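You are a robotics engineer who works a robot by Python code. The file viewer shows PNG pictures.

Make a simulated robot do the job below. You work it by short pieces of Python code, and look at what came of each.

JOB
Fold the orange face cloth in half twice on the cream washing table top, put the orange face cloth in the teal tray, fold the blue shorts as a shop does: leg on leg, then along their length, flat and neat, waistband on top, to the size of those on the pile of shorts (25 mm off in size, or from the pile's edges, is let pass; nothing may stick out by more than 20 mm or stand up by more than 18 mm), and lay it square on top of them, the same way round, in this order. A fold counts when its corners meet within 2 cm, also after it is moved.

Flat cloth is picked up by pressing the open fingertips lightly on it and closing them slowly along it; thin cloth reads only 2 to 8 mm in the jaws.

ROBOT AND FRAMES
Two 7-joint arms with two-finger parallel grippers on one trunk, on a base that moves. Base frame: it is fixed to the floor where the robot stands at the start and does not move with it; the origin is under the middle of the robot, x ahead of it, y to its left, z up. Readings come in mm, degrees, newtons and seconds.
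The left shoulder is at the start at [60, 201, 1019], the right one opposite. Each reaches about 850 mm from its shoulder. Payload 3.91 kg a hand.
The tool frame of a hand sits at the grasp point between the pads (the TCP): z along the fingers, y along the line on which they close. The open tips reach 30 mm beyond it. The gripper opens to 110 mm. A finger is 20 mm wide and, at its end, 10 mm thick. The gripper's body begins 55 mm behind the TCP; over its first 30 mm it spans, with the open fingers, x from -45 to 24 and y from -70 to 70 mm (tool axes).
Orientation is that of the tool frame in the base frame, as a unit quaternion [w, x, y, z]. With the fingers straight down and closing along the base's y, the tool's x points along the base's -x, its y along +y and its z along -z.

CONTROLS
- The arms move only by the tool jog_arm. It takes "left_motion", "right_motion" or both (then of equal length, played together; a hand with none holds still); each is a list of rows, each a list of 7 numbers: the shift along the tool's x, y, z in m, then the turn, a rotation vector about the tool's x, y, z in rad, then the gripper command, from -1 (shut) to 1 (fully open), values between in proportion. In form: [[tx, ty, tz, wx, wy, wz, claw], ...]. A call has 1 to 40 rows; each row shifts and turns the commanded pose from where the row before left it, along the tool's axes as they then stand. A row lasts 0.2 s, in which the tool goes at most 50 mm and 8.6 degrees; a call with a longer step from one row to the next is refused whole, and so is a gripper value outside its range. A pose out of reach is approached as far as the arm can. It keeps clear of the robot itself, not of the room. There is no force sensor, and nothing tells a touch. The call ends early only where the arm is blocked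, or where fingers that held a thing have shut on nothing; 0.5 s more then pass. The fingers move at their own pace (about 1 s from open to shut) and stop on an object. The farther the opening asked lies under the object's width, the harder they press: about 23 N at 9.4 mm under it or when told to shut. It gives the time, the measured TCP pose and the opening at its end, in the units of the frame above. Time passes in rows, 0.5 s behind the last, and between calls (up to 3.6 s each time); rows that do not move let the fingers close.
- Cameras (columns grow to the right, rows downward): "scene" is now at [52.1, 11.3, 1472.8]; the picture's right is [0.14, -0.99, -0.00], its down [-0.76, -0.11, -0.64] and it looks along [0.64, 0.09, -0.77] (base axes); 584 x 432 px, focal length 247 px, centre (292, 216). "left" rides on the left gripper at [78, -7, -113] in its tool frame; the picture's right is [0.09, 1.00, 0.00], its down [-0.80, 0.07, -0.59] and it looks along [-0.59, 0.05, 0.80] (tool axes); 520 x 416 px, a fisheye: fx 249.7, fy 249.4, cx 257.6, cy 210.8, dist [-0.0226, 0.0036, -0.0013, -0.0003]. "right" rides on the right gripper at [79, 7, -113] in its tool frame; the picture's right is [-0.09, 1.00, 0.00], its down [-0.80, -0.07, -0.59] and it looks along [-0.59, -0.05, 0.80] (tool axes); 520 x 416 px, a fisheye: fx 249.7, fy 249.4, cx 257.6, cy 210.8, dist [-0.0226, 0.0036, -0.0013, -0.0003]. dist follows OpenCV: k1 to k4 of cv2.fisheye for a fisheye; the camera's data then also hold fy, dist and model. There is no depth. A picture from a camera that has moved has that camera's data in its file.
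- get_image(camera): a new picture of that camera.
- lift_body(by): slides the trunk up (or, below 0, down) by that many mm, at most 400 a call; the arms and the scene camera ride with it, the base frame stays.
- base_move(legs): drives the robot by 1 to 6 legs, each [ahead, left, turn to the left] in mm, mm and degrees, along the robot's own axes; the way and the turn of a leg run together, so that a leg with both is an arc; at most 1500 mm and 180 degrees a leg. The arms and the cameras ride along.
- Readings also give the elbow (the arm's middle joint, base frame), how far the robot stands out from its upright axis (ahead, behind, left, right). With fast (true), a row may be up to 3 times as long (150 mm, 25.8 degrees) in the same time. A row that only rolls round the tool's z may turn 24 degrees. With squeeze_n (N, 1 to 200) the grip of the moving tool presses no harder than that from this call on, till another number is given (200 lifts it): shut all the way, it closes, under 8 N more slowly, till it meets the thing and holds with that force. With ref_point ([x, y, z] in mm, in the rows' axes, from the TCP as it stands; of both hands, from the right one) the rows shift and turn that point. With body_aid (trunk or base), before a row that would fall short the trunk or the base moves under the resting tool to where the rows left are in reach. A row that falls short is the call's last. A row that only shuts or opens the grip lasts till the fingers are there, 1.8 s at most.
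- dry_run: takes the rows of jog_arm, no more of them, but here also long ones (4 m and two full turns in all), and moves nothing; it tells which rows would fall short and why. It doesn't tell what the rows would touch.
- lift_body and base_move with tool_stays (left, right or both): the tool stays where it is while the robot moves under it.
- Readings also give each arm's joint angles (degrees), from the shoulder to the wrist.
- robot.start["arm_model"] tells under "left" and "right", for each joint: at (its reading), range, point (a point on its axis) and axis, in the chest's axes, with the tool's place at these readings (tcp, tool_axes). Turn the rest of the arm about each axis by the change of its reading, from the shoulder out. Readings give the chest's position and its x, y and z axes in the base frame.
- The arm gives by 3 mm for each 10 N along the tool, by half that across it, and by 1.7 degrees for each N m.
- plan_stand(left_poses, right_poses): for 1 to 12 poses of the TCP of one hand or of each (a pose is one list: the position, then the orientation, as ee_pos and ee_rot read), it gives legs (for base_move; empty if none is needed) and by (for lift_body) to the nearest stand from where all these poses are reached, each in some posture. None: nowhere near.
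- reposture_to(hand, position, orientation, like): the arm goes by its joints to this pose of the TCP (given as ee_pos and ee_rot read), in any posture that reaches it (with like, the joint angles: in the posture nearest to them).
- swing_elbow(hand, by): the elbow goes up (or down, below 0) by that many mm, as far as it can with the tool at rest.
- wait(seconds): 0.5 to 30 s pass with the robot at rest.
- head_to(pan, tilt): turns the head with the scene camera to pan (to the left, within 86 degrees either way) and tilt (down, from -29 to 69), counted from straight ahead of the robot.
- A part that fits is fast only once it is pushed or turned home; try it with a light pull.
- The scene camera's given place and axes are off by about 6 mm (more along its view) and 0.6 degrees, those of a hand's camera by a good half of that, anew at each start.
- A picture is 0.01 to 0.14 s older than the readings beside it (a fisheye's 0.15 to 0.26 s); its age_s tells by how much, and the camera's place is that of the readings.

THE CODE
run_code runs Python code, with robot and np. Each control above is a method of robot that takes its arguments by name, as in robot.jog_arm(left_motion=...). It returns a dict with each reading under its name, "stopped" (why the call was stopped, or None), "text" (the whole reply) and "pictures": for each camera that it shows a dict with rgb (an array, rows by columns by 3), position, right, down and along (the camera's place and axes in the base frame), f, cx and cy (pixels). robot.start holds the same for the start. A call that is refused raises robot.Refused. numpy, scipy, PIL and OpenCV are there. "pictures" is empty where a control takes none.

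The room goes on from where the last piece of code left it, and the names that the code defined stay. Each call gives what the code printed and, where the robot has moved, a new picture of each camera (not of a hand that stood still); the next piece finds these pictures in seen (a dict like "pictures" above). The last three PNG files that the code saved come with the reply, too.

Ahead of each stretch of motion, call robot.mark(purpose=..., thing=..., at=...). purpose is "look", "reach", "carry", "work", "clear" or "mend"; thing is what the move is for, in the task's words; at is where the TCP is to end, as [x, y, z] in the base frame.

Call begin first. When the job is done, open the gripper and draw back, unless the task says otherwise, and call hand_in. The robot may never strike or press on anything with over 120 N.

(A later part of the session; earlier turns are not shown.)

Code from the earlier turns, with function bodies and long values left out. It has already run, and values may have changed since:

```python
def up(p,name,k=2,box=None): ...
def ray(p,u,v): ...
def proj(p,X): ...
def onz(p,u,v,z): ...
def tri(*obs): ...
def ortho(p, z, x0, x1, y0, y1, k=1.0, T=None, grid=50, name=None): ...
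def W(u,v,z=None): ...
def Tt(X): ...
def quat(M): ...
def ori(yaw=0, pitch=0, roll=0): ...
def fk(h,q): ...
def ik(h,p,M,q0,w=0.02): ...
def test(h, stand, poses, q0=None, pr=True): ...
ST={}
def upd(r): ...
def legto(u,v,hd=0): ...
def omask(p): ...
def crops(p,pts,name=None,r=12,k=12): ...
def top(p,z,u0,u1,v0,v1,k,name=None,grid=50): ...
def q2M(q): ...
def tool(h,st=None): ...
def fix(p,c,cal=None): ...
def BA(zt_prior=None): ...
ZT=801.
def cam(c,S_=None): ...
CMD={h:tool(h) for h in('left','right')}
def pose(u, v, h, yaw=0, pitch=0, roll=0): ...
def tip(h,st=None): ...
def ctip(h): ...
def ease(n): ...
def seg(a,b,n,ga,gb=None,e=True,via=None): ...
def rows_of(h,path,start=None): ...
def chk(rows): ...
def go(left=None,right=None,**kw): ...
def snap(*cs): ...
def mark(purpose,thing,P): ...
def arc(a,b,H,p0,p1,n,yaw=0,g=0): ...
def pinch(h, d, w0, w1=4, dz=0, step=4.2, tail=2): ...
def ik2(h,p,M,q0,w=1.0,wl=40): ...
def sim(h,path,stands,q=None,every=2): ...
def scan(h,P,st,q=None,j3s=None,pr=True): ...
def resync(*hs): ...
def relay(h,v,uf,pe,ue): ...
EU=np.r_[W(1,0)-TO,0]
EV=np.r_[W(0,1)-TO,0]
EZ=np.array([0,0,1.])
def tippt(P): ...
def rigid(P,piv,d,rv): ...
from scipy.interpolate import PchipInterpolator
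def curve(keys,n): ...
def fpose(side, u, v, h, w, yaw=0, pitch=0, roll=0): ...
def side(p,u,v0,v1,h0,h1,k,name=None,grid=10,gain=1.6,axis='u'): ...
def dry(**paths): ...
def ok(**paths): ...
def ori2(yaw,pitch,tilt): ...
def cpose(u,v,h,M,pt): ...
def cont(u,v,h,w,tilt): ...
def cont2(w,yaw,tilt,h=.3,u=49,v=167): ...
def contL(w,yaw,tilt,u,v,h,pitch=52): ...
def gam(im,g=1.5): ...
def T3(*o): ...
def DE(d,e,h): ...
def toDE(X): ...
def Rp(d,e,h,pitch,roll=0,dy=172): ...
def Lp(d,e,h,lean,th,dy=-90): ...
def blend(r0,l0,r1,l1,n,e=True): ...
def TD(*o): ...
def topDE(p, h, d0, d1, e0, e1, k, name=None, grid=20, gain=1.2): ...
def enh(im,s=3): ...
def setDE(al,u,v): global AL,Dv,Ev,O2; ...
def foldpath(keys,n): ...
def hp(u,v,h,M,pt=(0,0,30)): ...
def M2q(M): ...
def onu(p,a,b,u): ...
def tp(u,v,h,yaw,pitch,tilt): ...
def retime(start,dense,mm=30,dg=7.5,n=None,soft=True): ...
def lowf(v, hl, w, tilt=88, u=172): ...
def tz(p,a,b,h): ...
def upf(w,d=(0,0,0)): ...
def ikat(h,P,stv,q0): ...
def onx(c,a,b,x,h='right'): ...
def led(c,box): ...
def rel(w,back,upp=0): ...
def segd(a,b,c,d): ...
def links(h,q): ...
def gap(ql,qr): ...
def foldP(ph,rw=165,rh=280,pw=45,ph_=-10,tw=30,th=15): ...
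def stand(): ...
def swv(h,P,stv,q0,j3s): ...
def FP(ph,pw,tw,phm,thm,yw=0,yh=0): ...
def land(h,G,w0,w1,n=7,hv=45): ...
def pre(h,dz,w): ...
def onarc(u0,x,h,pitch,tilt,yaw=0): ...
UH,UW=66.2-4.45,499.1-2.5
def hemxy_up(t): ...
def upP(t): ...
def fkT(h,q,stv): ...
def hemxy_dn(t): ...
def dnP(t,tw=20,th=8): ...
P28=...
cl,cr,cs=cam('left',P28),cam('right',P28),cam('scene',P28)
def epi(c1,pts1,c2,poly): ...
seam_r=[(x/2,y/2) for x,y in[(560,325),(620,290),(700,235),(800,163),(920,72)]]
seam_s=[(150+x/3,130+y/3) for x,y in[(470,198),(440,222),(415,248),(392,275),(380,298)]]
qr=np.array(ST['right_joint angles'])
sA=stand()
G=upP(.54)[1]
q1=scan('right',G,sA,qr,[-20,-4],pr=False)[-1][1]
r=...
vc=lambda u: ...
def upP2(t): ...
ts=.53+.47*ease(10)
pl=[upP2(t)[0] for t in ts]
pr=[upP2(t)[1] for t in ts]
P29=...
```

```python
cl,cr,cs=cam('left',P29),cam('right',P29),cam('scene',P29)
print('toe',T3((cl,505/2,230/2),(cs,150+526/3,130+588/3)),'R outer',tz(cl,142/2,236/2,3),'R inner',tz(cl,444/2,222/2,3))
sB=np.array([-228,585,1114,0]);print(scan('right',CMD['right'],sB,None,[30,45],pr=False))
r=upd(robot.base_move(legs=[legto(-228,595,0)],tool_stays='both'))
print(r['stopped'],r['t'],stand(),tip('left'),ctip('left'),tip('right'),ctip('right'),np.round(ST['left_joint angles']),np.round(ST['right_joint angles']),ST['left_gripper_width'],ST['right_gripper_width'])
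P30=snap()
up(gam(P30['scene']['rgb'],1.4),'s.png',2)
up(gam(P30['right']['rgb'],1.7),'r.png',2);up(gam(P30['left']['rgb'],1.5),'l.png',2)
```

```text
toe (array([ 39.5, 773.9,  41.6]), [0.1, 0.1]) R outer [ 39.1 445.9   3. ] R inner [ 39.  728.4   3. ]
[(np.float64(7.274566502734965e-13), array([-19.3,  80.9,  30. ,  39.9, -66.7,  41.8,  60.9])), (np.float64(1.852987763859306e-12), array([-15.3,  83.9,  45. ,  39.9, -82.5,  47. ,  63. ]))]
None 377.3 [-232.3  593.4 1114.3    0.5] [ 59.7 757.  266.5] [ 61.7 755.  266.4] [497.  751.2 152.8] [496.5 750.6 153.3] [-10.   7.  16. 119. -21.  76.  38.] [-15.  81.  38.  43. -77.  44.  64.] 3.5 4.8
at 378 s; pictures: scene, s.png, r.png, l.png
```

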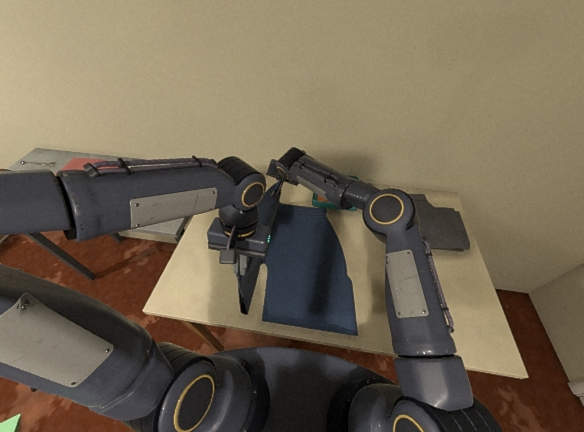

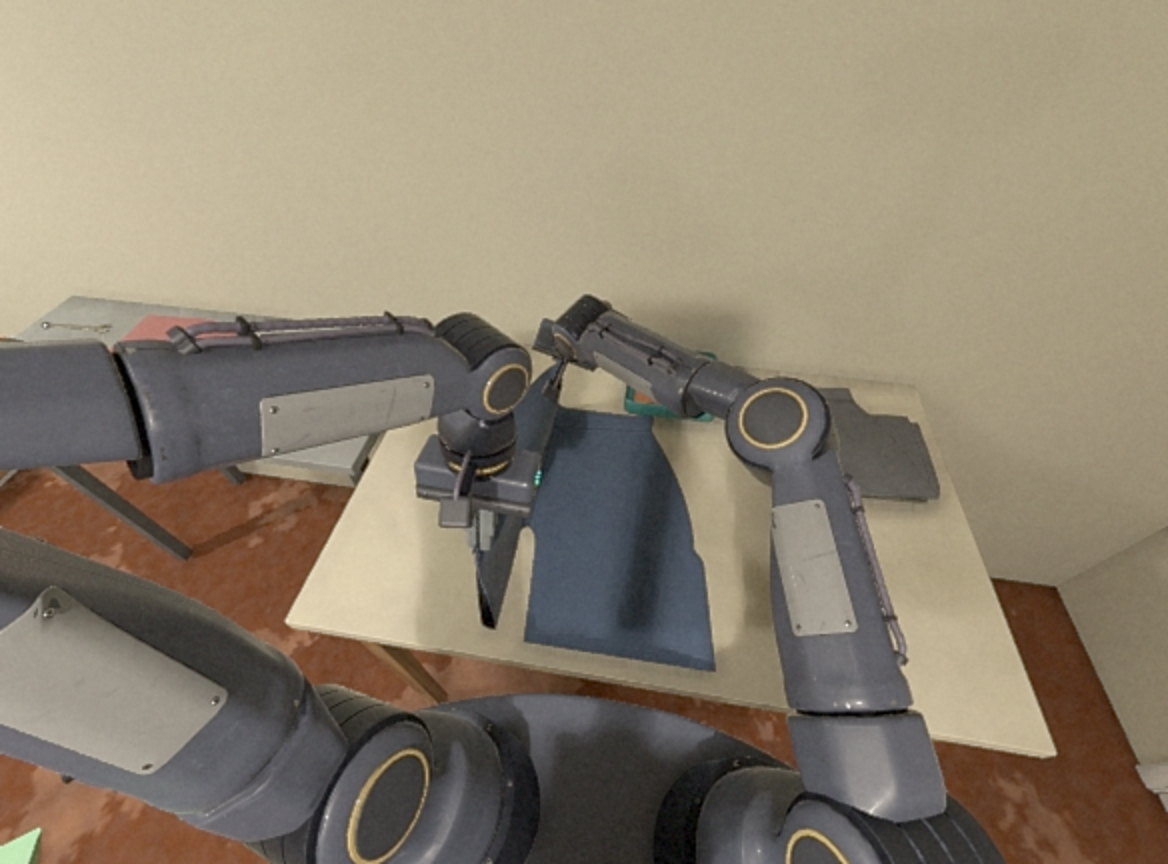

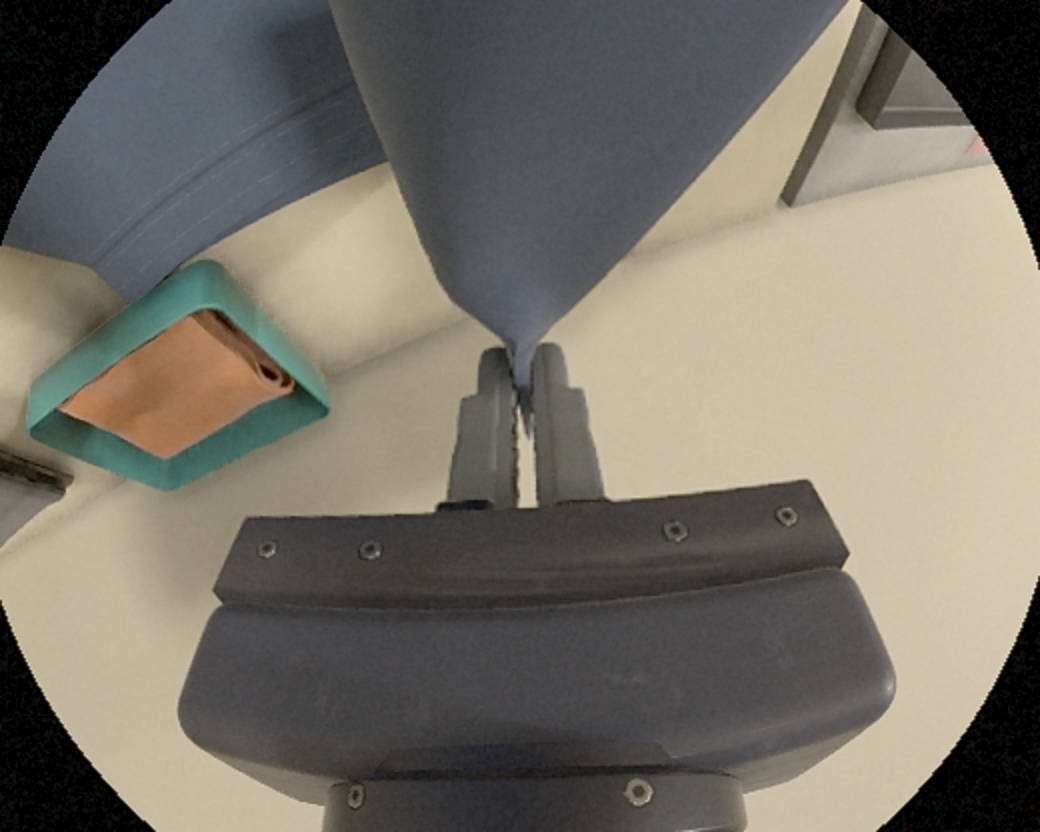

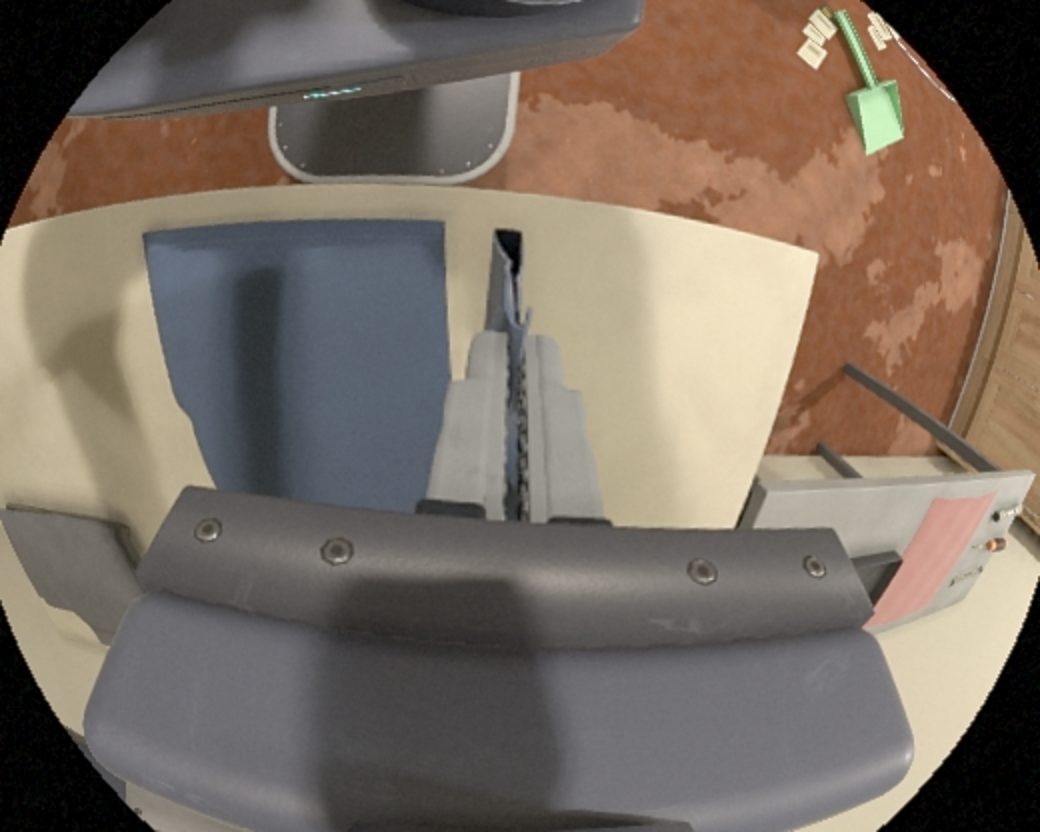

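```python
cl,cr,cs=cam('left',P30),cam('right',P30),cam('scene',P30)
up(gam(P30['scene']['rgb'],1.6),'s.png',6,(215,165,375,345))
print('R waist corner',T3((cr,127/2,302/2),(cs,651/2,418/2)),'band seam',T3((cr,93/2,267/2),(cs,652/2,431/2)))
print('toe',T3((cl,508/2,231/2),(cs,489/2,628/2)))
print(tz(cl,143/2,234/2,3),tz(cl,444/2,222/2,3),tz(cs,715/2,670/2,3),tz(cs,525/2,641/2,3),tz(cs,527/2,529/2,3))
```

```text
R waist corner (array([512.6, 564.7,   5.7]), [1.8, 1.8]) band seam (array([483.4, 560.3,  -3.3]), [0.2, 0.2])
toe (array([ 41. , 776.1,  33.8]), [0.7, 0.7])
[ 38.8 446.8   3. ] [ 39.2 728.1   3. ] [ 40.6 445.    3. ] [ 40.  724.5   3. ] [223.3 762.4   3. ]
at 378 s; pictures: s.png
```

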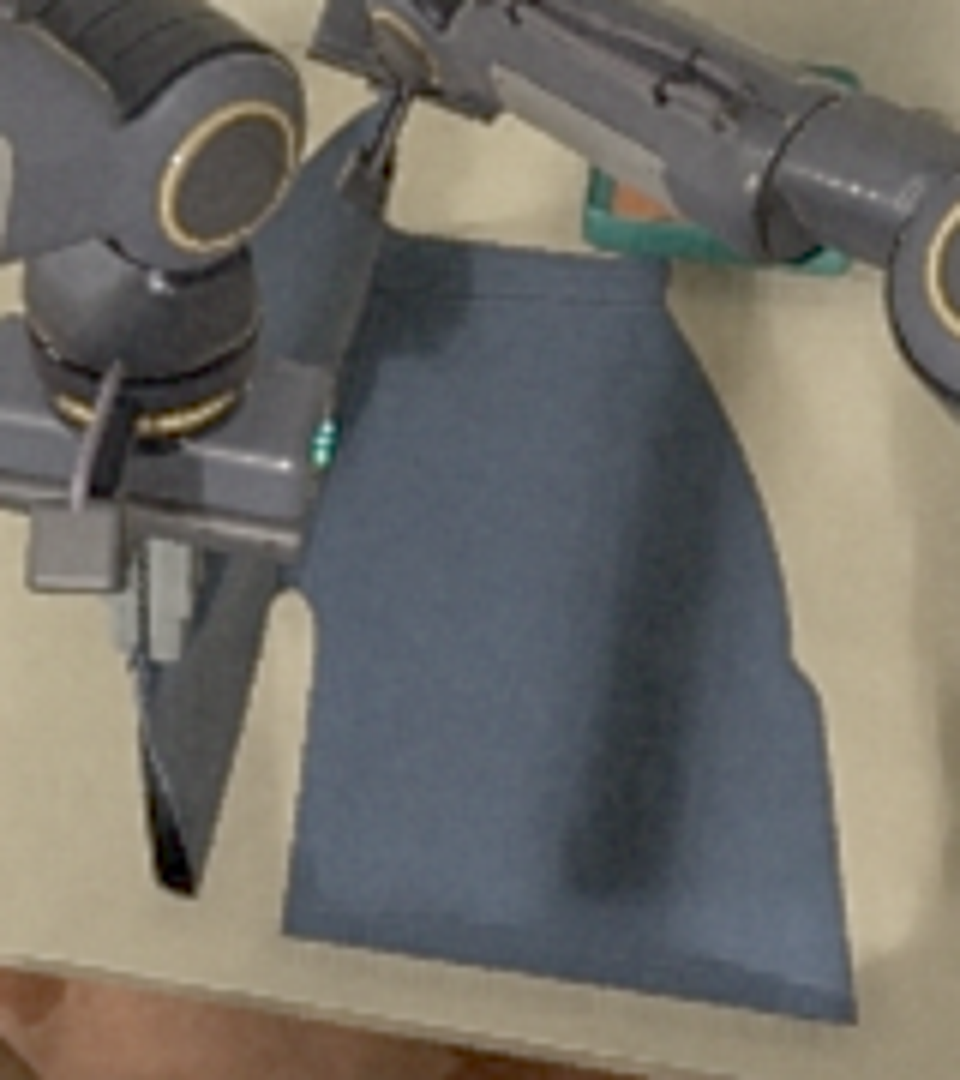

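```python
KD=np.array([(0,-6,268,-6,160),(.07,-25,256,-15,157),(.14,-45,238,-27,152),(.2,-62,224,-38,146),(.3,-93,203,-56,134),(.5,-153,155,-92,104),(.7,-213,98,-126,67),(.87,-255,45,-148,36),(1,-280,10,-158,17)])
fD=PchipInterpolator(KD[:,0],KD[:,1:])
def dnP(t,tw=45,th=22):
    x,h,xw,hw=fD(t)
    return (*tp(61.7,761+x,h,0,-10,6+(th-6)*t**2),0),(*tp(496.5,757+xw,hw,0,35,20+(tw-20)*t),0)
sB=stand();q=np.array(ST['right_joint angles']);qL=np.array(ST['left_joint angles'])
for t in np.linspace(0,1,9):
    L,R0=dnP(t);q=scan('right',R0,sB,q,[42],pr=False)[0][1];qL,_=ikat('left',L,sB,qL);print(round(t,2),'gap %.0f'%gap(qL,q),'d %.0f'%np.linalg.norm(tippt(L)-tippt(R0)),q.round(),qL.round())
ts=np.linspace(0,1,21)[1:]
dry(left=[dnP(t)[0] for t in ts],right=[dnP(t)[1] for t in ts])
ts=.27*ease(8);pl=[dnP(t)[0] for t in ts];pr=[dnP(t)[1] for t in ts]
mark('work','blue shorts',dnP(1)[1])
go(left=pl,right=pr)
P31=snap()
up(gam(P31['scene']['rgb'],1.6),'s.png',6,(215,165,375,345))
up(gam(P31['right']['rgb'],1.7),'r.png',2);up(gam(P31['left']['rgb'],1.5),'l.png',2)
```

```text
0.0 gap 244 d 448 [-14.  82.  42.  41. -79.  46.  62.] [-10.   9.  16. 117. -21.  77.  37.]
0.12 gap 236 d 444 [-10.  80.  42.  47. -80.  41.  65.] [-13.  16.  17. 118. -22.  72.  45.]
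0.25 gap 228 d 442 [ -5.  79.  42.  53. -81.  36.  67.] [-18.  23.  17. 118. -24.  67.  52.]
0.38 gap 216 d 441 [ -0.  78.  42.  57. -82.  31.  68.] [-23.  32.  17. 115. -26.  64.  60.]
0.5 gap 200 d 441 [  5.  79.  42.  60. -82.  26.  68.] [-29.  41.  16. 112. -28.  61.  66.]
0.62 gap 180 d 443 [  9.  80.  42.  62. -82.  21.  66.] [-34.  51.  14. 106. -29.  60.  71.]
0.75 gap 152 d 445 [ 13.  82.  42.  63. -78.  16.  60.] [-38.  60.  13.  99. -30.  60.  74.]
0.88 gap 129 d 447 [ 17.  84.  42.  62. -69.  12.  49.] [-42.  70.  11.  90. -30.  62.  76.]
1.0 gap 117 d 451 [ 19.  87.  42.  61. -51.  10.  30.] [-45.  79.  10.  81. -30.  66.  77.]
every row is in reach
left t 379.7 tip [ 60.7 678.3 208. ] cmd [ 61.7 677.3 207.8] rot err 0.5 w 3.5 q [-19.  23.  18. 119. -24.  66.  55.] chest z 1114.3
right t 379.7 tip [497.1 706.5 132.5] cmd [496.5 706.4 133. ] rot err 0.5 w 4.8 q [ -6.  76.  37.  56. -78.  33.  68.] chest z 1114.3
at 380 s; pictures: scene, right, left, s.png, r.png, l.png
```

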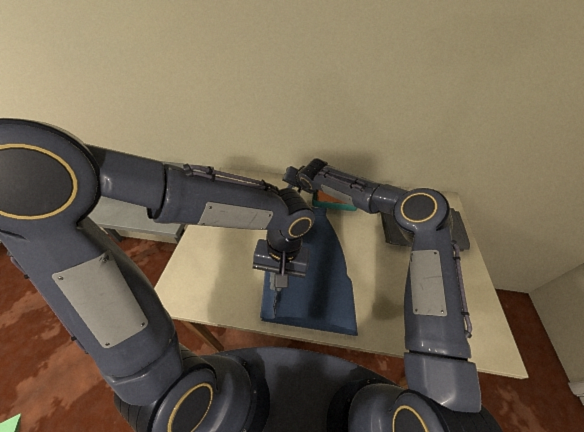

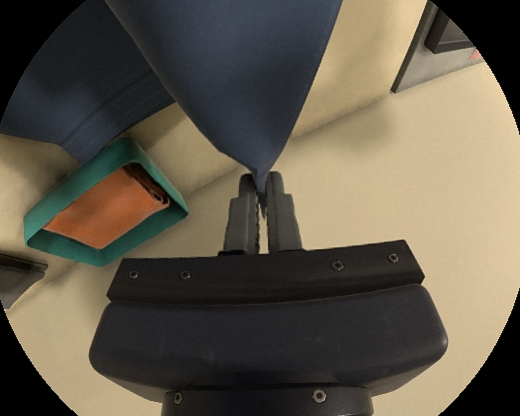

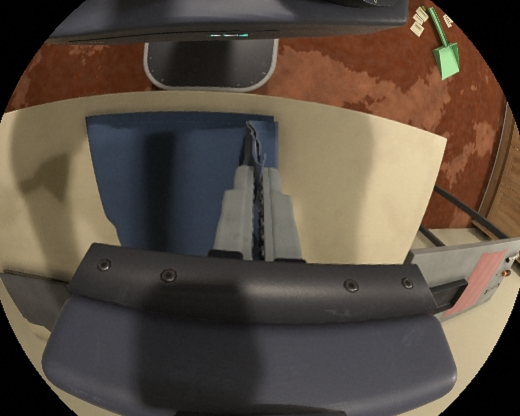

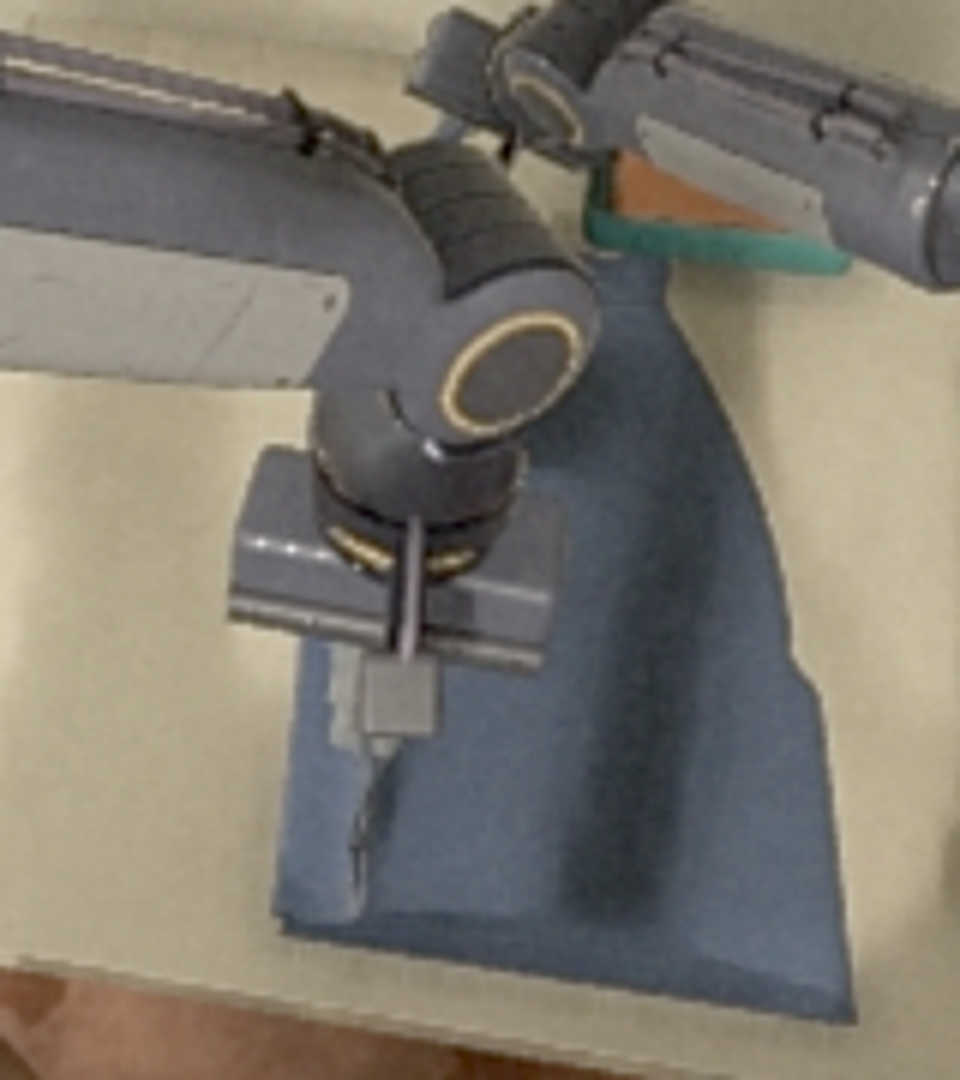

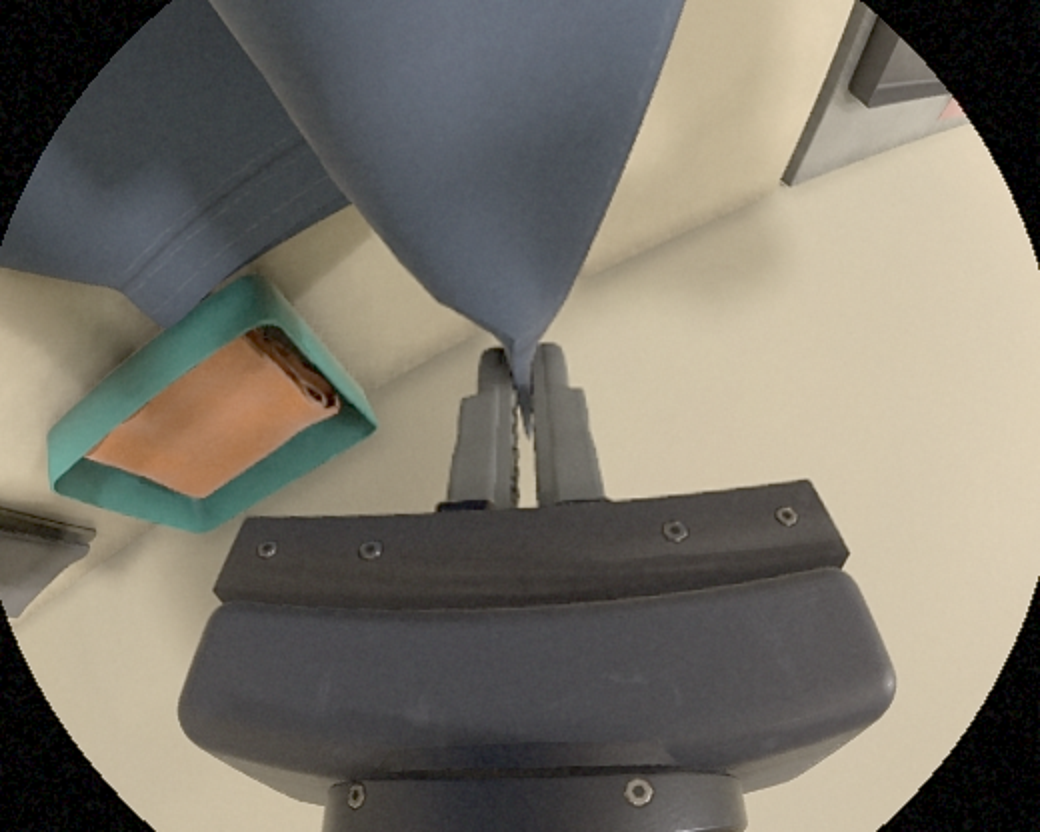

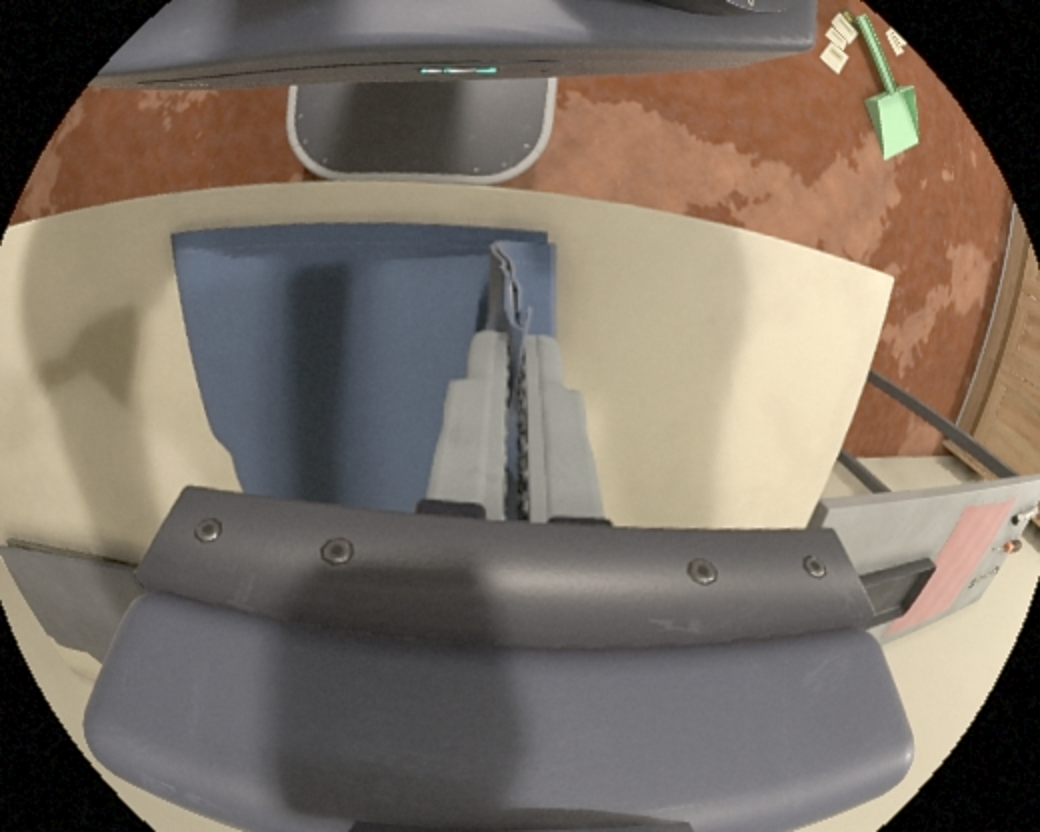

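```python
ts=.27+(.87-.27)*ease(11);pl=[dnP(t,th=18)[0] for t in ts];pr=[dnP(t)[1] for t in ts]
if ok(left=pl,right=pr):
    go(left=pl,right=pr)
    P32=snap()
    up(gam(P32['scene']['rgb'],1.6),'s.png',6,(235,165,395,345))
    up(gam(P32['right']['rgb'],1.7),'r.png',2);up(gam(P32['left']['rgb'],1.5),'l.png',2)
```

```text
every row is in reach
left t 383.3 tip [ 61.5 505.9  44. ] cmd [ 61.7 506.   43.4] rot err 0.3 w 3.5 q [-40.  68.  13.  94. -31.  58.  78.] chest z 1115.0
right t 383.3 tip [497.3 608.9  31.7] cmd [496.5 609.   31.9] rot err 0.4 w 4.8 q [ 18.  84.  44.  64. -76.  14.  55.] chest z 1115.0
at 383 s; pictures: scene, right, left, s.png, r.png, l.png
```

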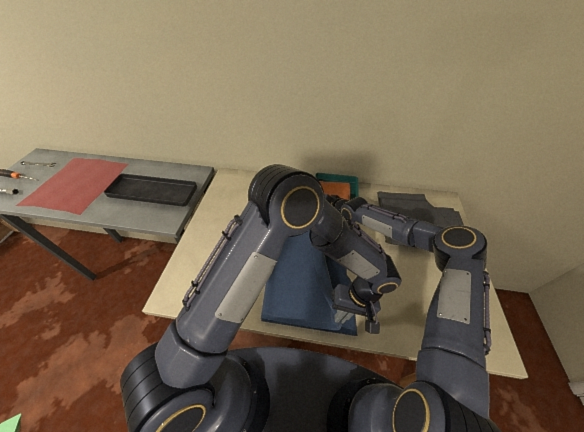

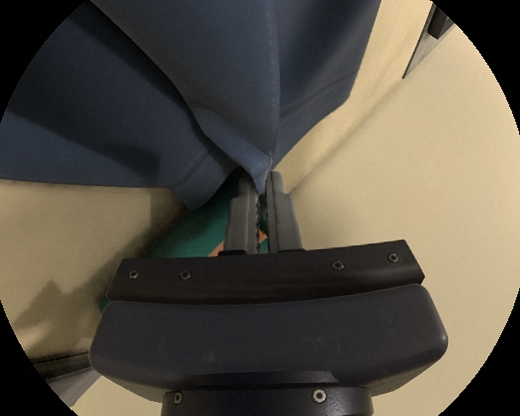

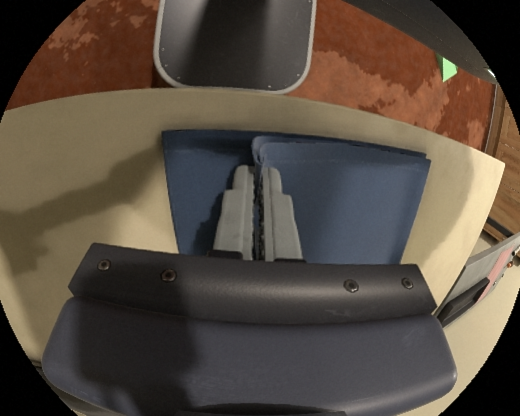

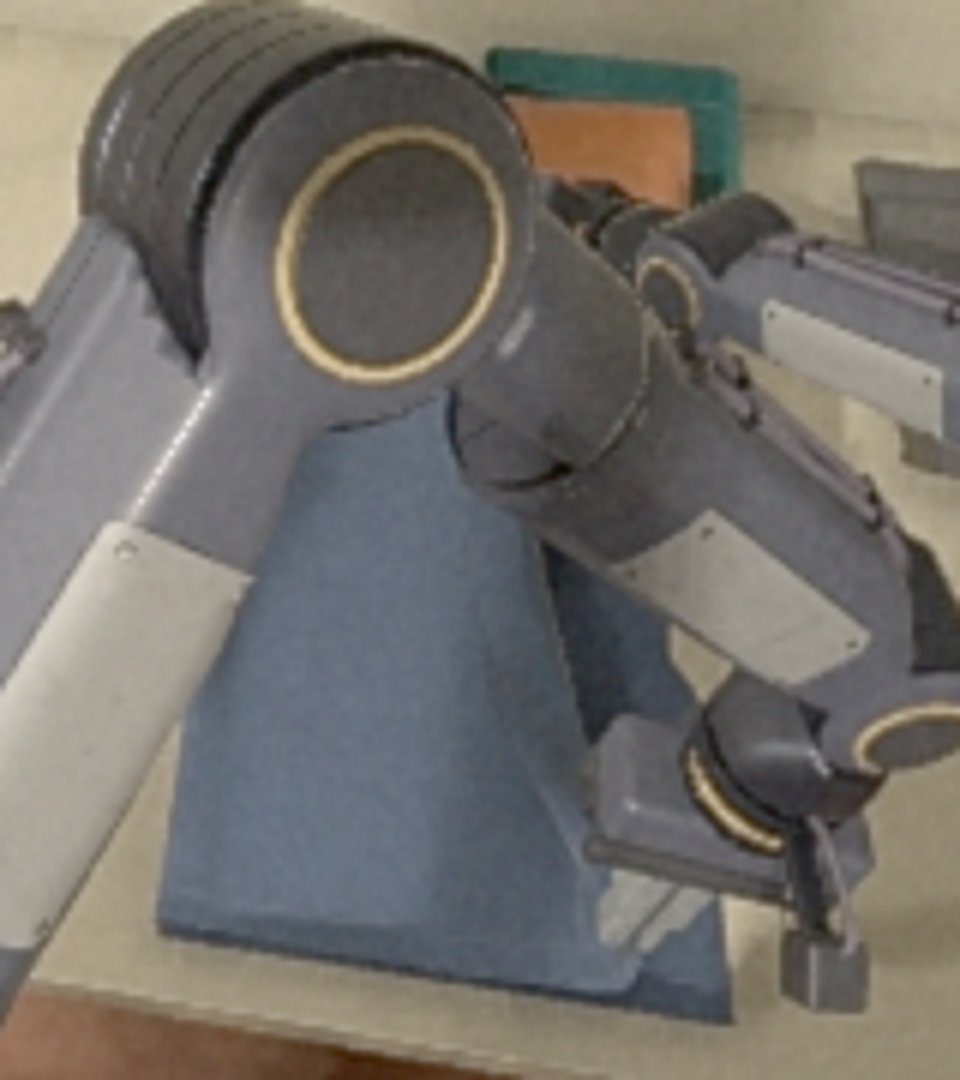

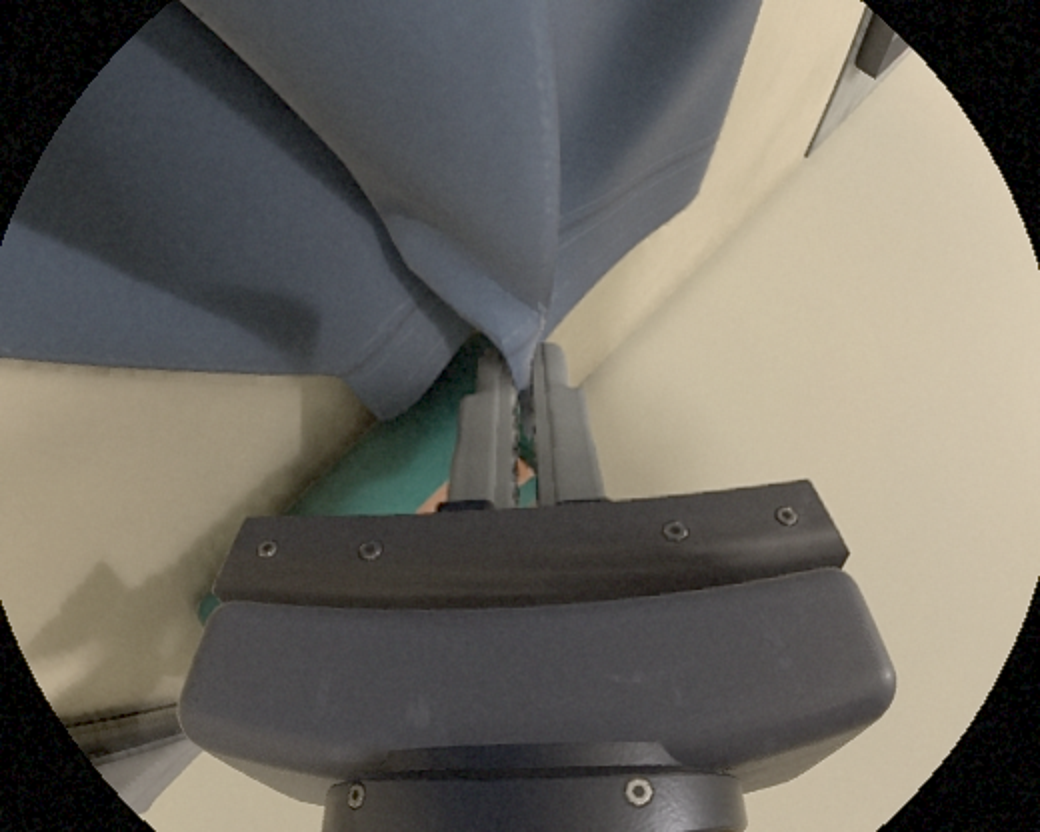

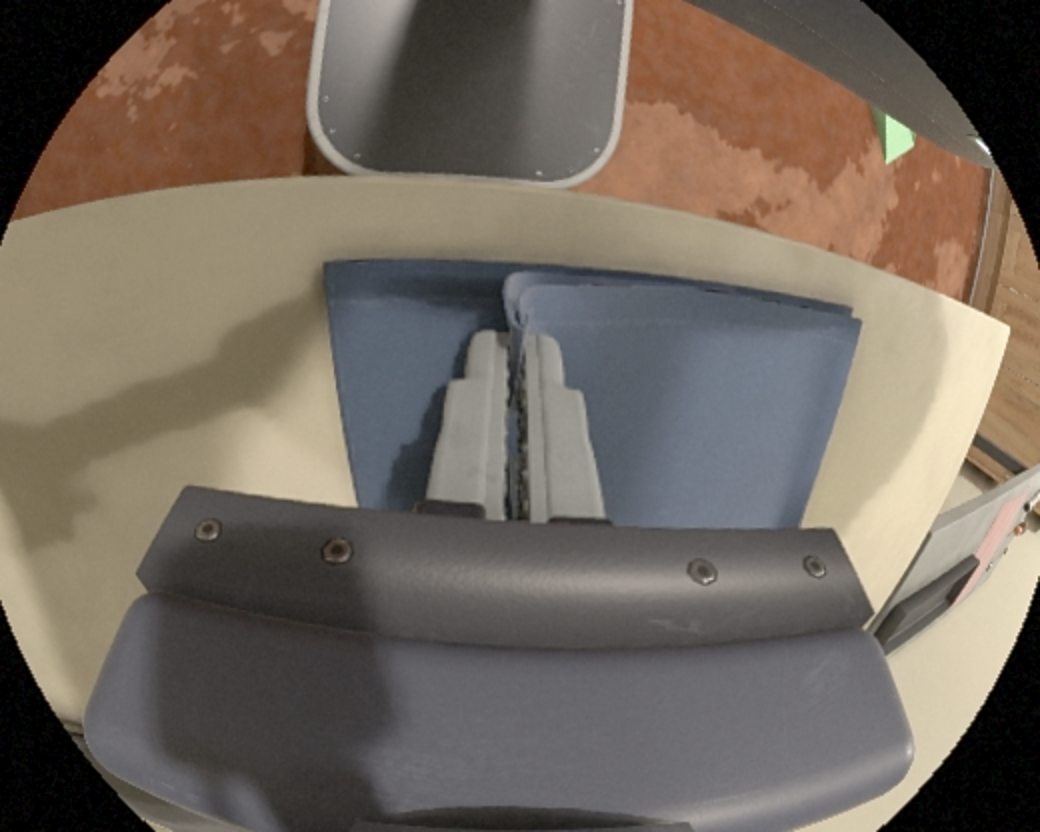

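```python
Le=tp(58,483,10,0,-10,20);Re=tp(495,600,20,0,35,46)
pl=seg(CMD['left'],Le,5,0,via=(CMD['left'][0]+Le[0])/2-4*EV+4*EZ);pr=seg(CMD['right'],Re,5,0)
def sh(P,du,dv,dh,g,M=None): return (P[0]+du*EU+dv*EV+dh*EZ,P[1] if M is None else M,g)
yR=Re[1][:,1]
# open: the waist hand keeps its lower finger still
pl+=[sh(Le,0,0,2,14),sh(Le,0,0,4,26),sh(Le,0,-2,6,34),sh(Le,0,-6,8,34)]
pr+=[(Re[0]+yR*4,Re[1],14),(Re[0]+yR*8,Re[1],22),(Re[0]+yR*9,Re[1],24),(Re[0]+yR*9-3*EV+3*EZ,Re[1],24)]
L2=sh(Le,0,-40,22,34);R2=(Re[0]+yR*9-8*EU-62*EV+48*EZ,Re[1],24)
pl+=seg(pl[-1],L2,5,34,via=pl[-1][0]-26*EV);pr+=seg(pr[-1],R2,5,24)
print((Tt(tippt(pr[-1]))-[0,0,ZT]).round())
if ok(left=pl,right=pr):
    mark('work','blue shorts',Re);go(left=pl[:5],right=pr[:5])
    mark('clear','blue shorts',R2);go(left=pl[5:],right=pr[5:])
    P33=snap()
    up(gam(P33['scene']['rgb'],1.6),'s.png',6,(235,165,395,345))
    up(gam(P33['right']['rgb'],1.7),'r.png',2);up(gam(P33['left']['rgb'],1.5),'l.png',2)
```

```text
[487. 544.  74.]
every row is in reach
left t 385.3 tip [ 58.9 483.2   9.9] cmd [ 58.  483.    8.4] rot err 0.3 w 3.2 q [-44.  77.  11.  85. -31.  63.  79.] chest z 1115.0
right t 385.3 tip [495.5 599.5  16.6] cmd [495.  600.   16.2] rot err 0.7 w 4.8 q [ 23.  90.  51.  63. -72.  14.  44.] chest z 1115.0
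left t 387.7 tip [ 58.4 442.5  31.1] cmd [ 58.  443.   30.4] rot err 0.4 w 34.2 q [-47.  78.  13.  77. -28.  69.  79.] chest z 1114.6
right t 387.7 tip [487.5 544.2  71.1] cmd [487.  544.3  70.7] rot err 0.5 w 23.8 q [ 31.  82.  57.  71. -72.  20.  43.] chest z 1114.6
at 388 s; pictures: scene, right, left, s.png, r.png, l.png
```

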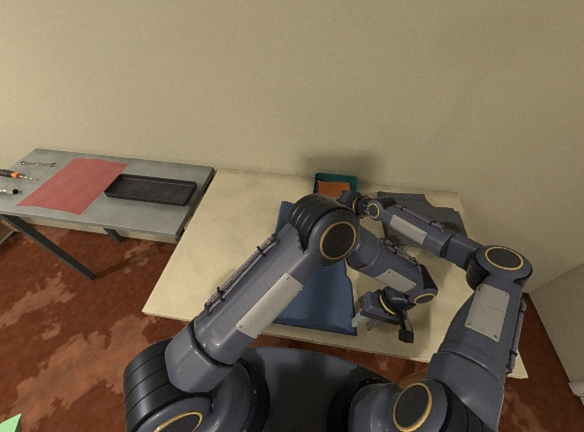

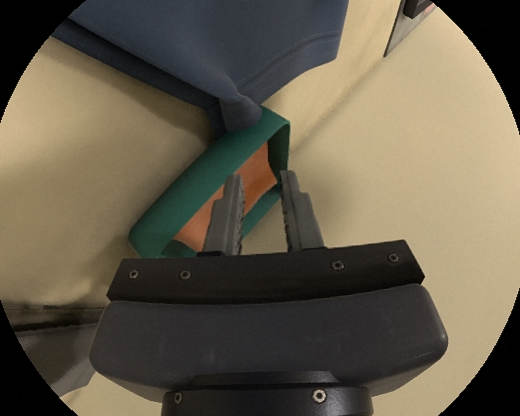

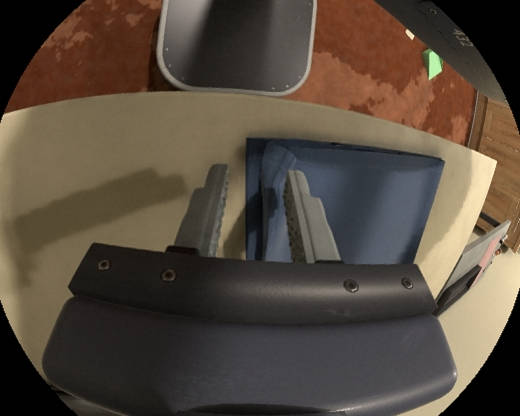

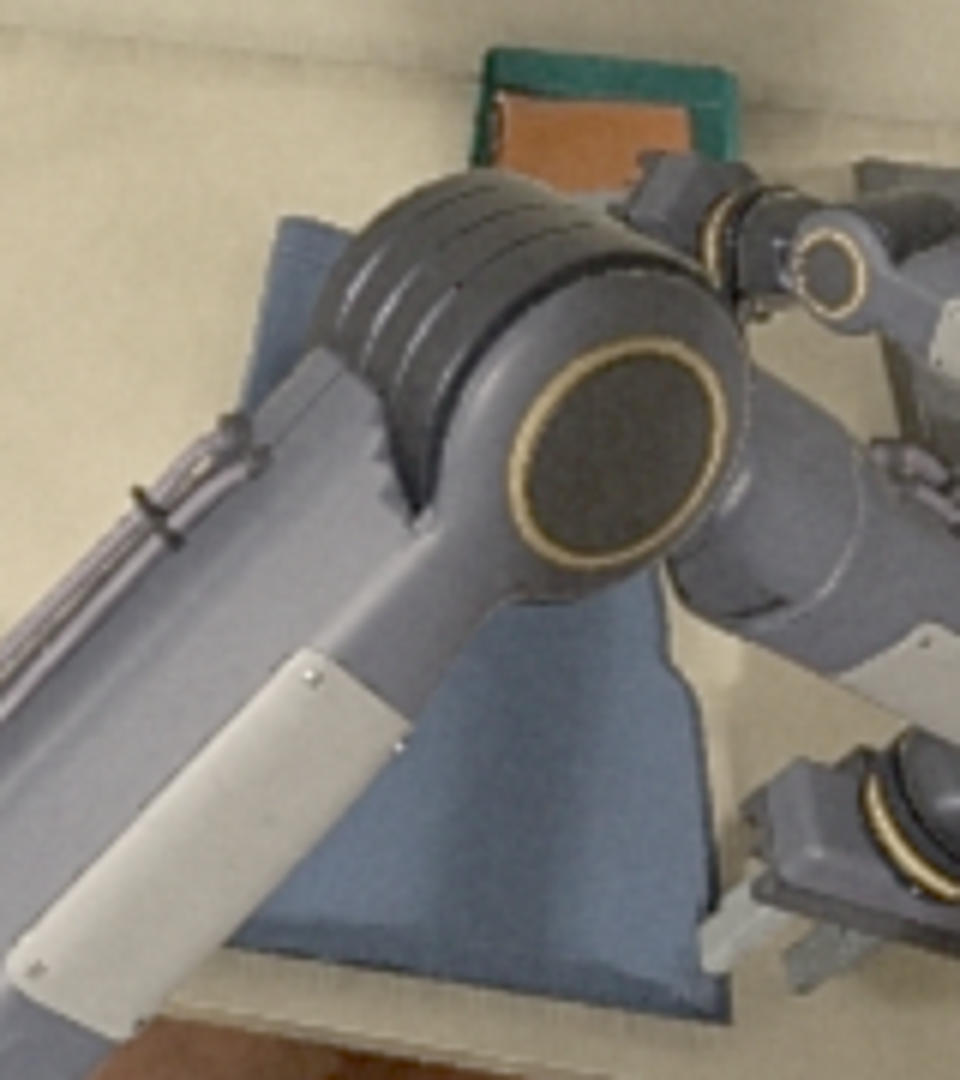

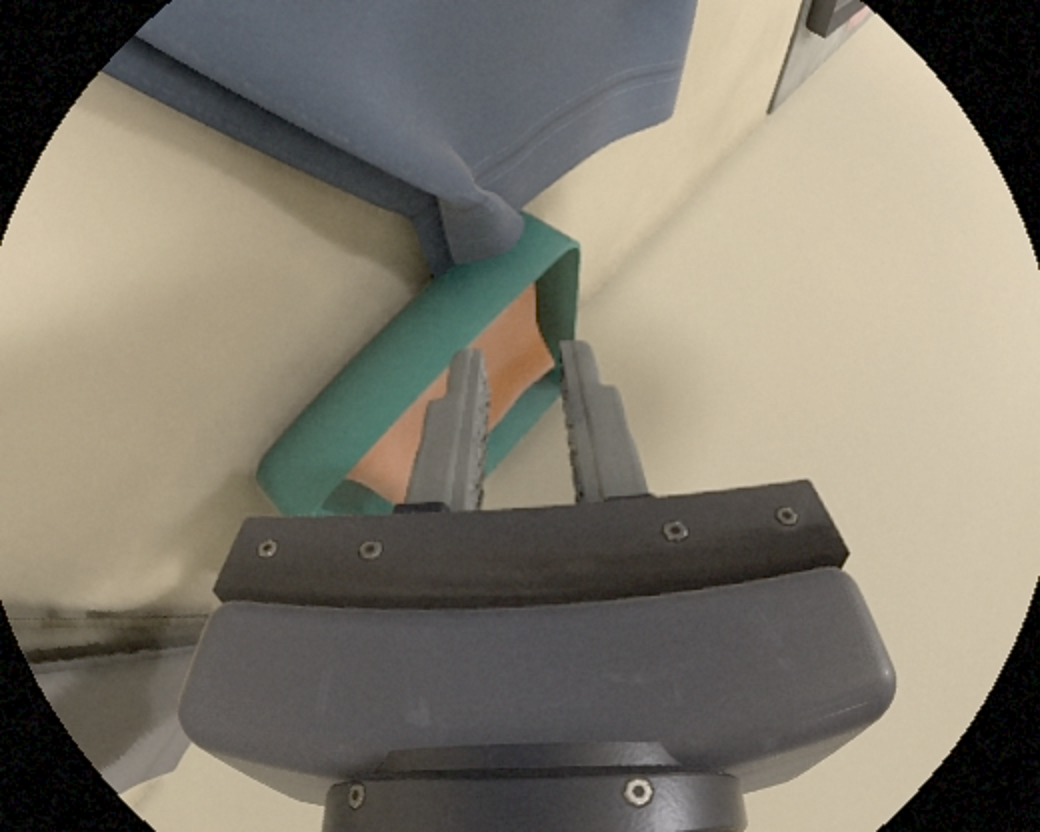

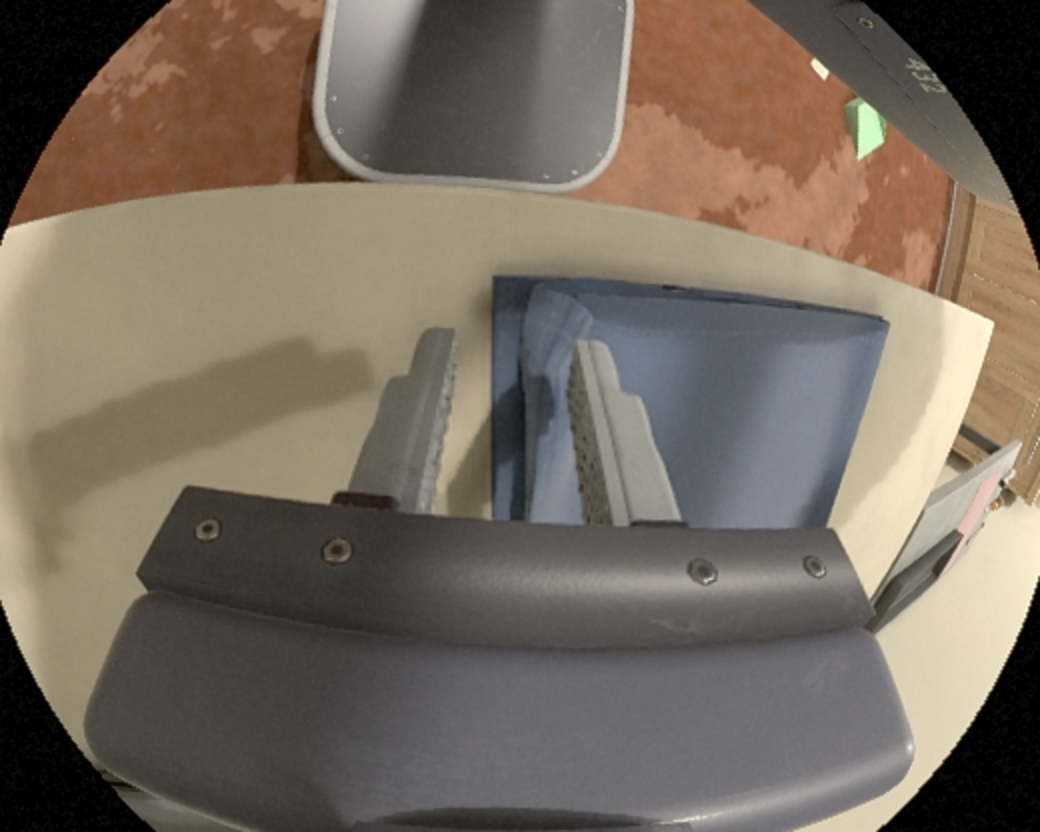

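```python
P33=snap()
cl,cr,cs=cam('left',P33),cam('right',P33),cam('scene',P33)
up(gam(P33['right']['rgb'],1.9),'r.png',7,(170,40,310,170));up(gam(P33['left']['rgb'],1.6),'l.png',8,(225,120,345,230))
for h in(10,20,30): print(h,[tz(cr,x/2,y/2,h) for x,y in[(524,228),(452,263),(433,274),(440,197),(410,215)]])
for h in(5,12,20): print(h,[tz(cl,x/2,y/2,h) for x,y in[(493,277),(535,287),(590,312),(526,400),(888,322)]])
```

```text
10 [array([525.8, 615.3,  10. ]), array([506.9, 569.6,  10. ]), array([503.2, 559.1,  10. ]), array([468. , 573.1,  10. ]), array([465.1, 558.7,  10. ])]
20 [array([509.6, 605.3,  20. ]), array([492.3, 563.4,  20. ]), array([489. , 553.8,  20. ]), array([456.8, 566.6,  20. ]), array([454.1, 553.5,  20. ])]
30 [array([493.4, 595.2,  30. ]), array([477.7, 557.3,  30. ]), array([474.7, 548.6,  30. ]), array([445.5, 560.2,  30. ]), array([443.1, 548.3,  30. ])]
5 [array([ 37.7, 443.3,   5. ]), array([ 40.9, 459.3,   5. ]), array([ 49.8, 483.1,   5. ]), array([ 85.3, 460.8,   5. ]), array([ 40.9, 727.1,   5. ])]
12 [array([ 36.3, 440.9,  12. ]), array([ 39.4, 456.2,  12. ]), array([ 48. , 478.9,  12. ]), array([ 81.8, 457.7,  12. ]), array([ 39.4, 712.2,  12. ])]
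20 [array([ 34.7, 438.1,  20. ]), array([ 37.7, 452.6,  20. ]), array([ 45.8, 474.2,  20. ]), array([ 77.9, 454. ,  20. ]), array([ 37.7, 695.3,  20. ])]
at 388 s; pictures: r.png, l.png
```

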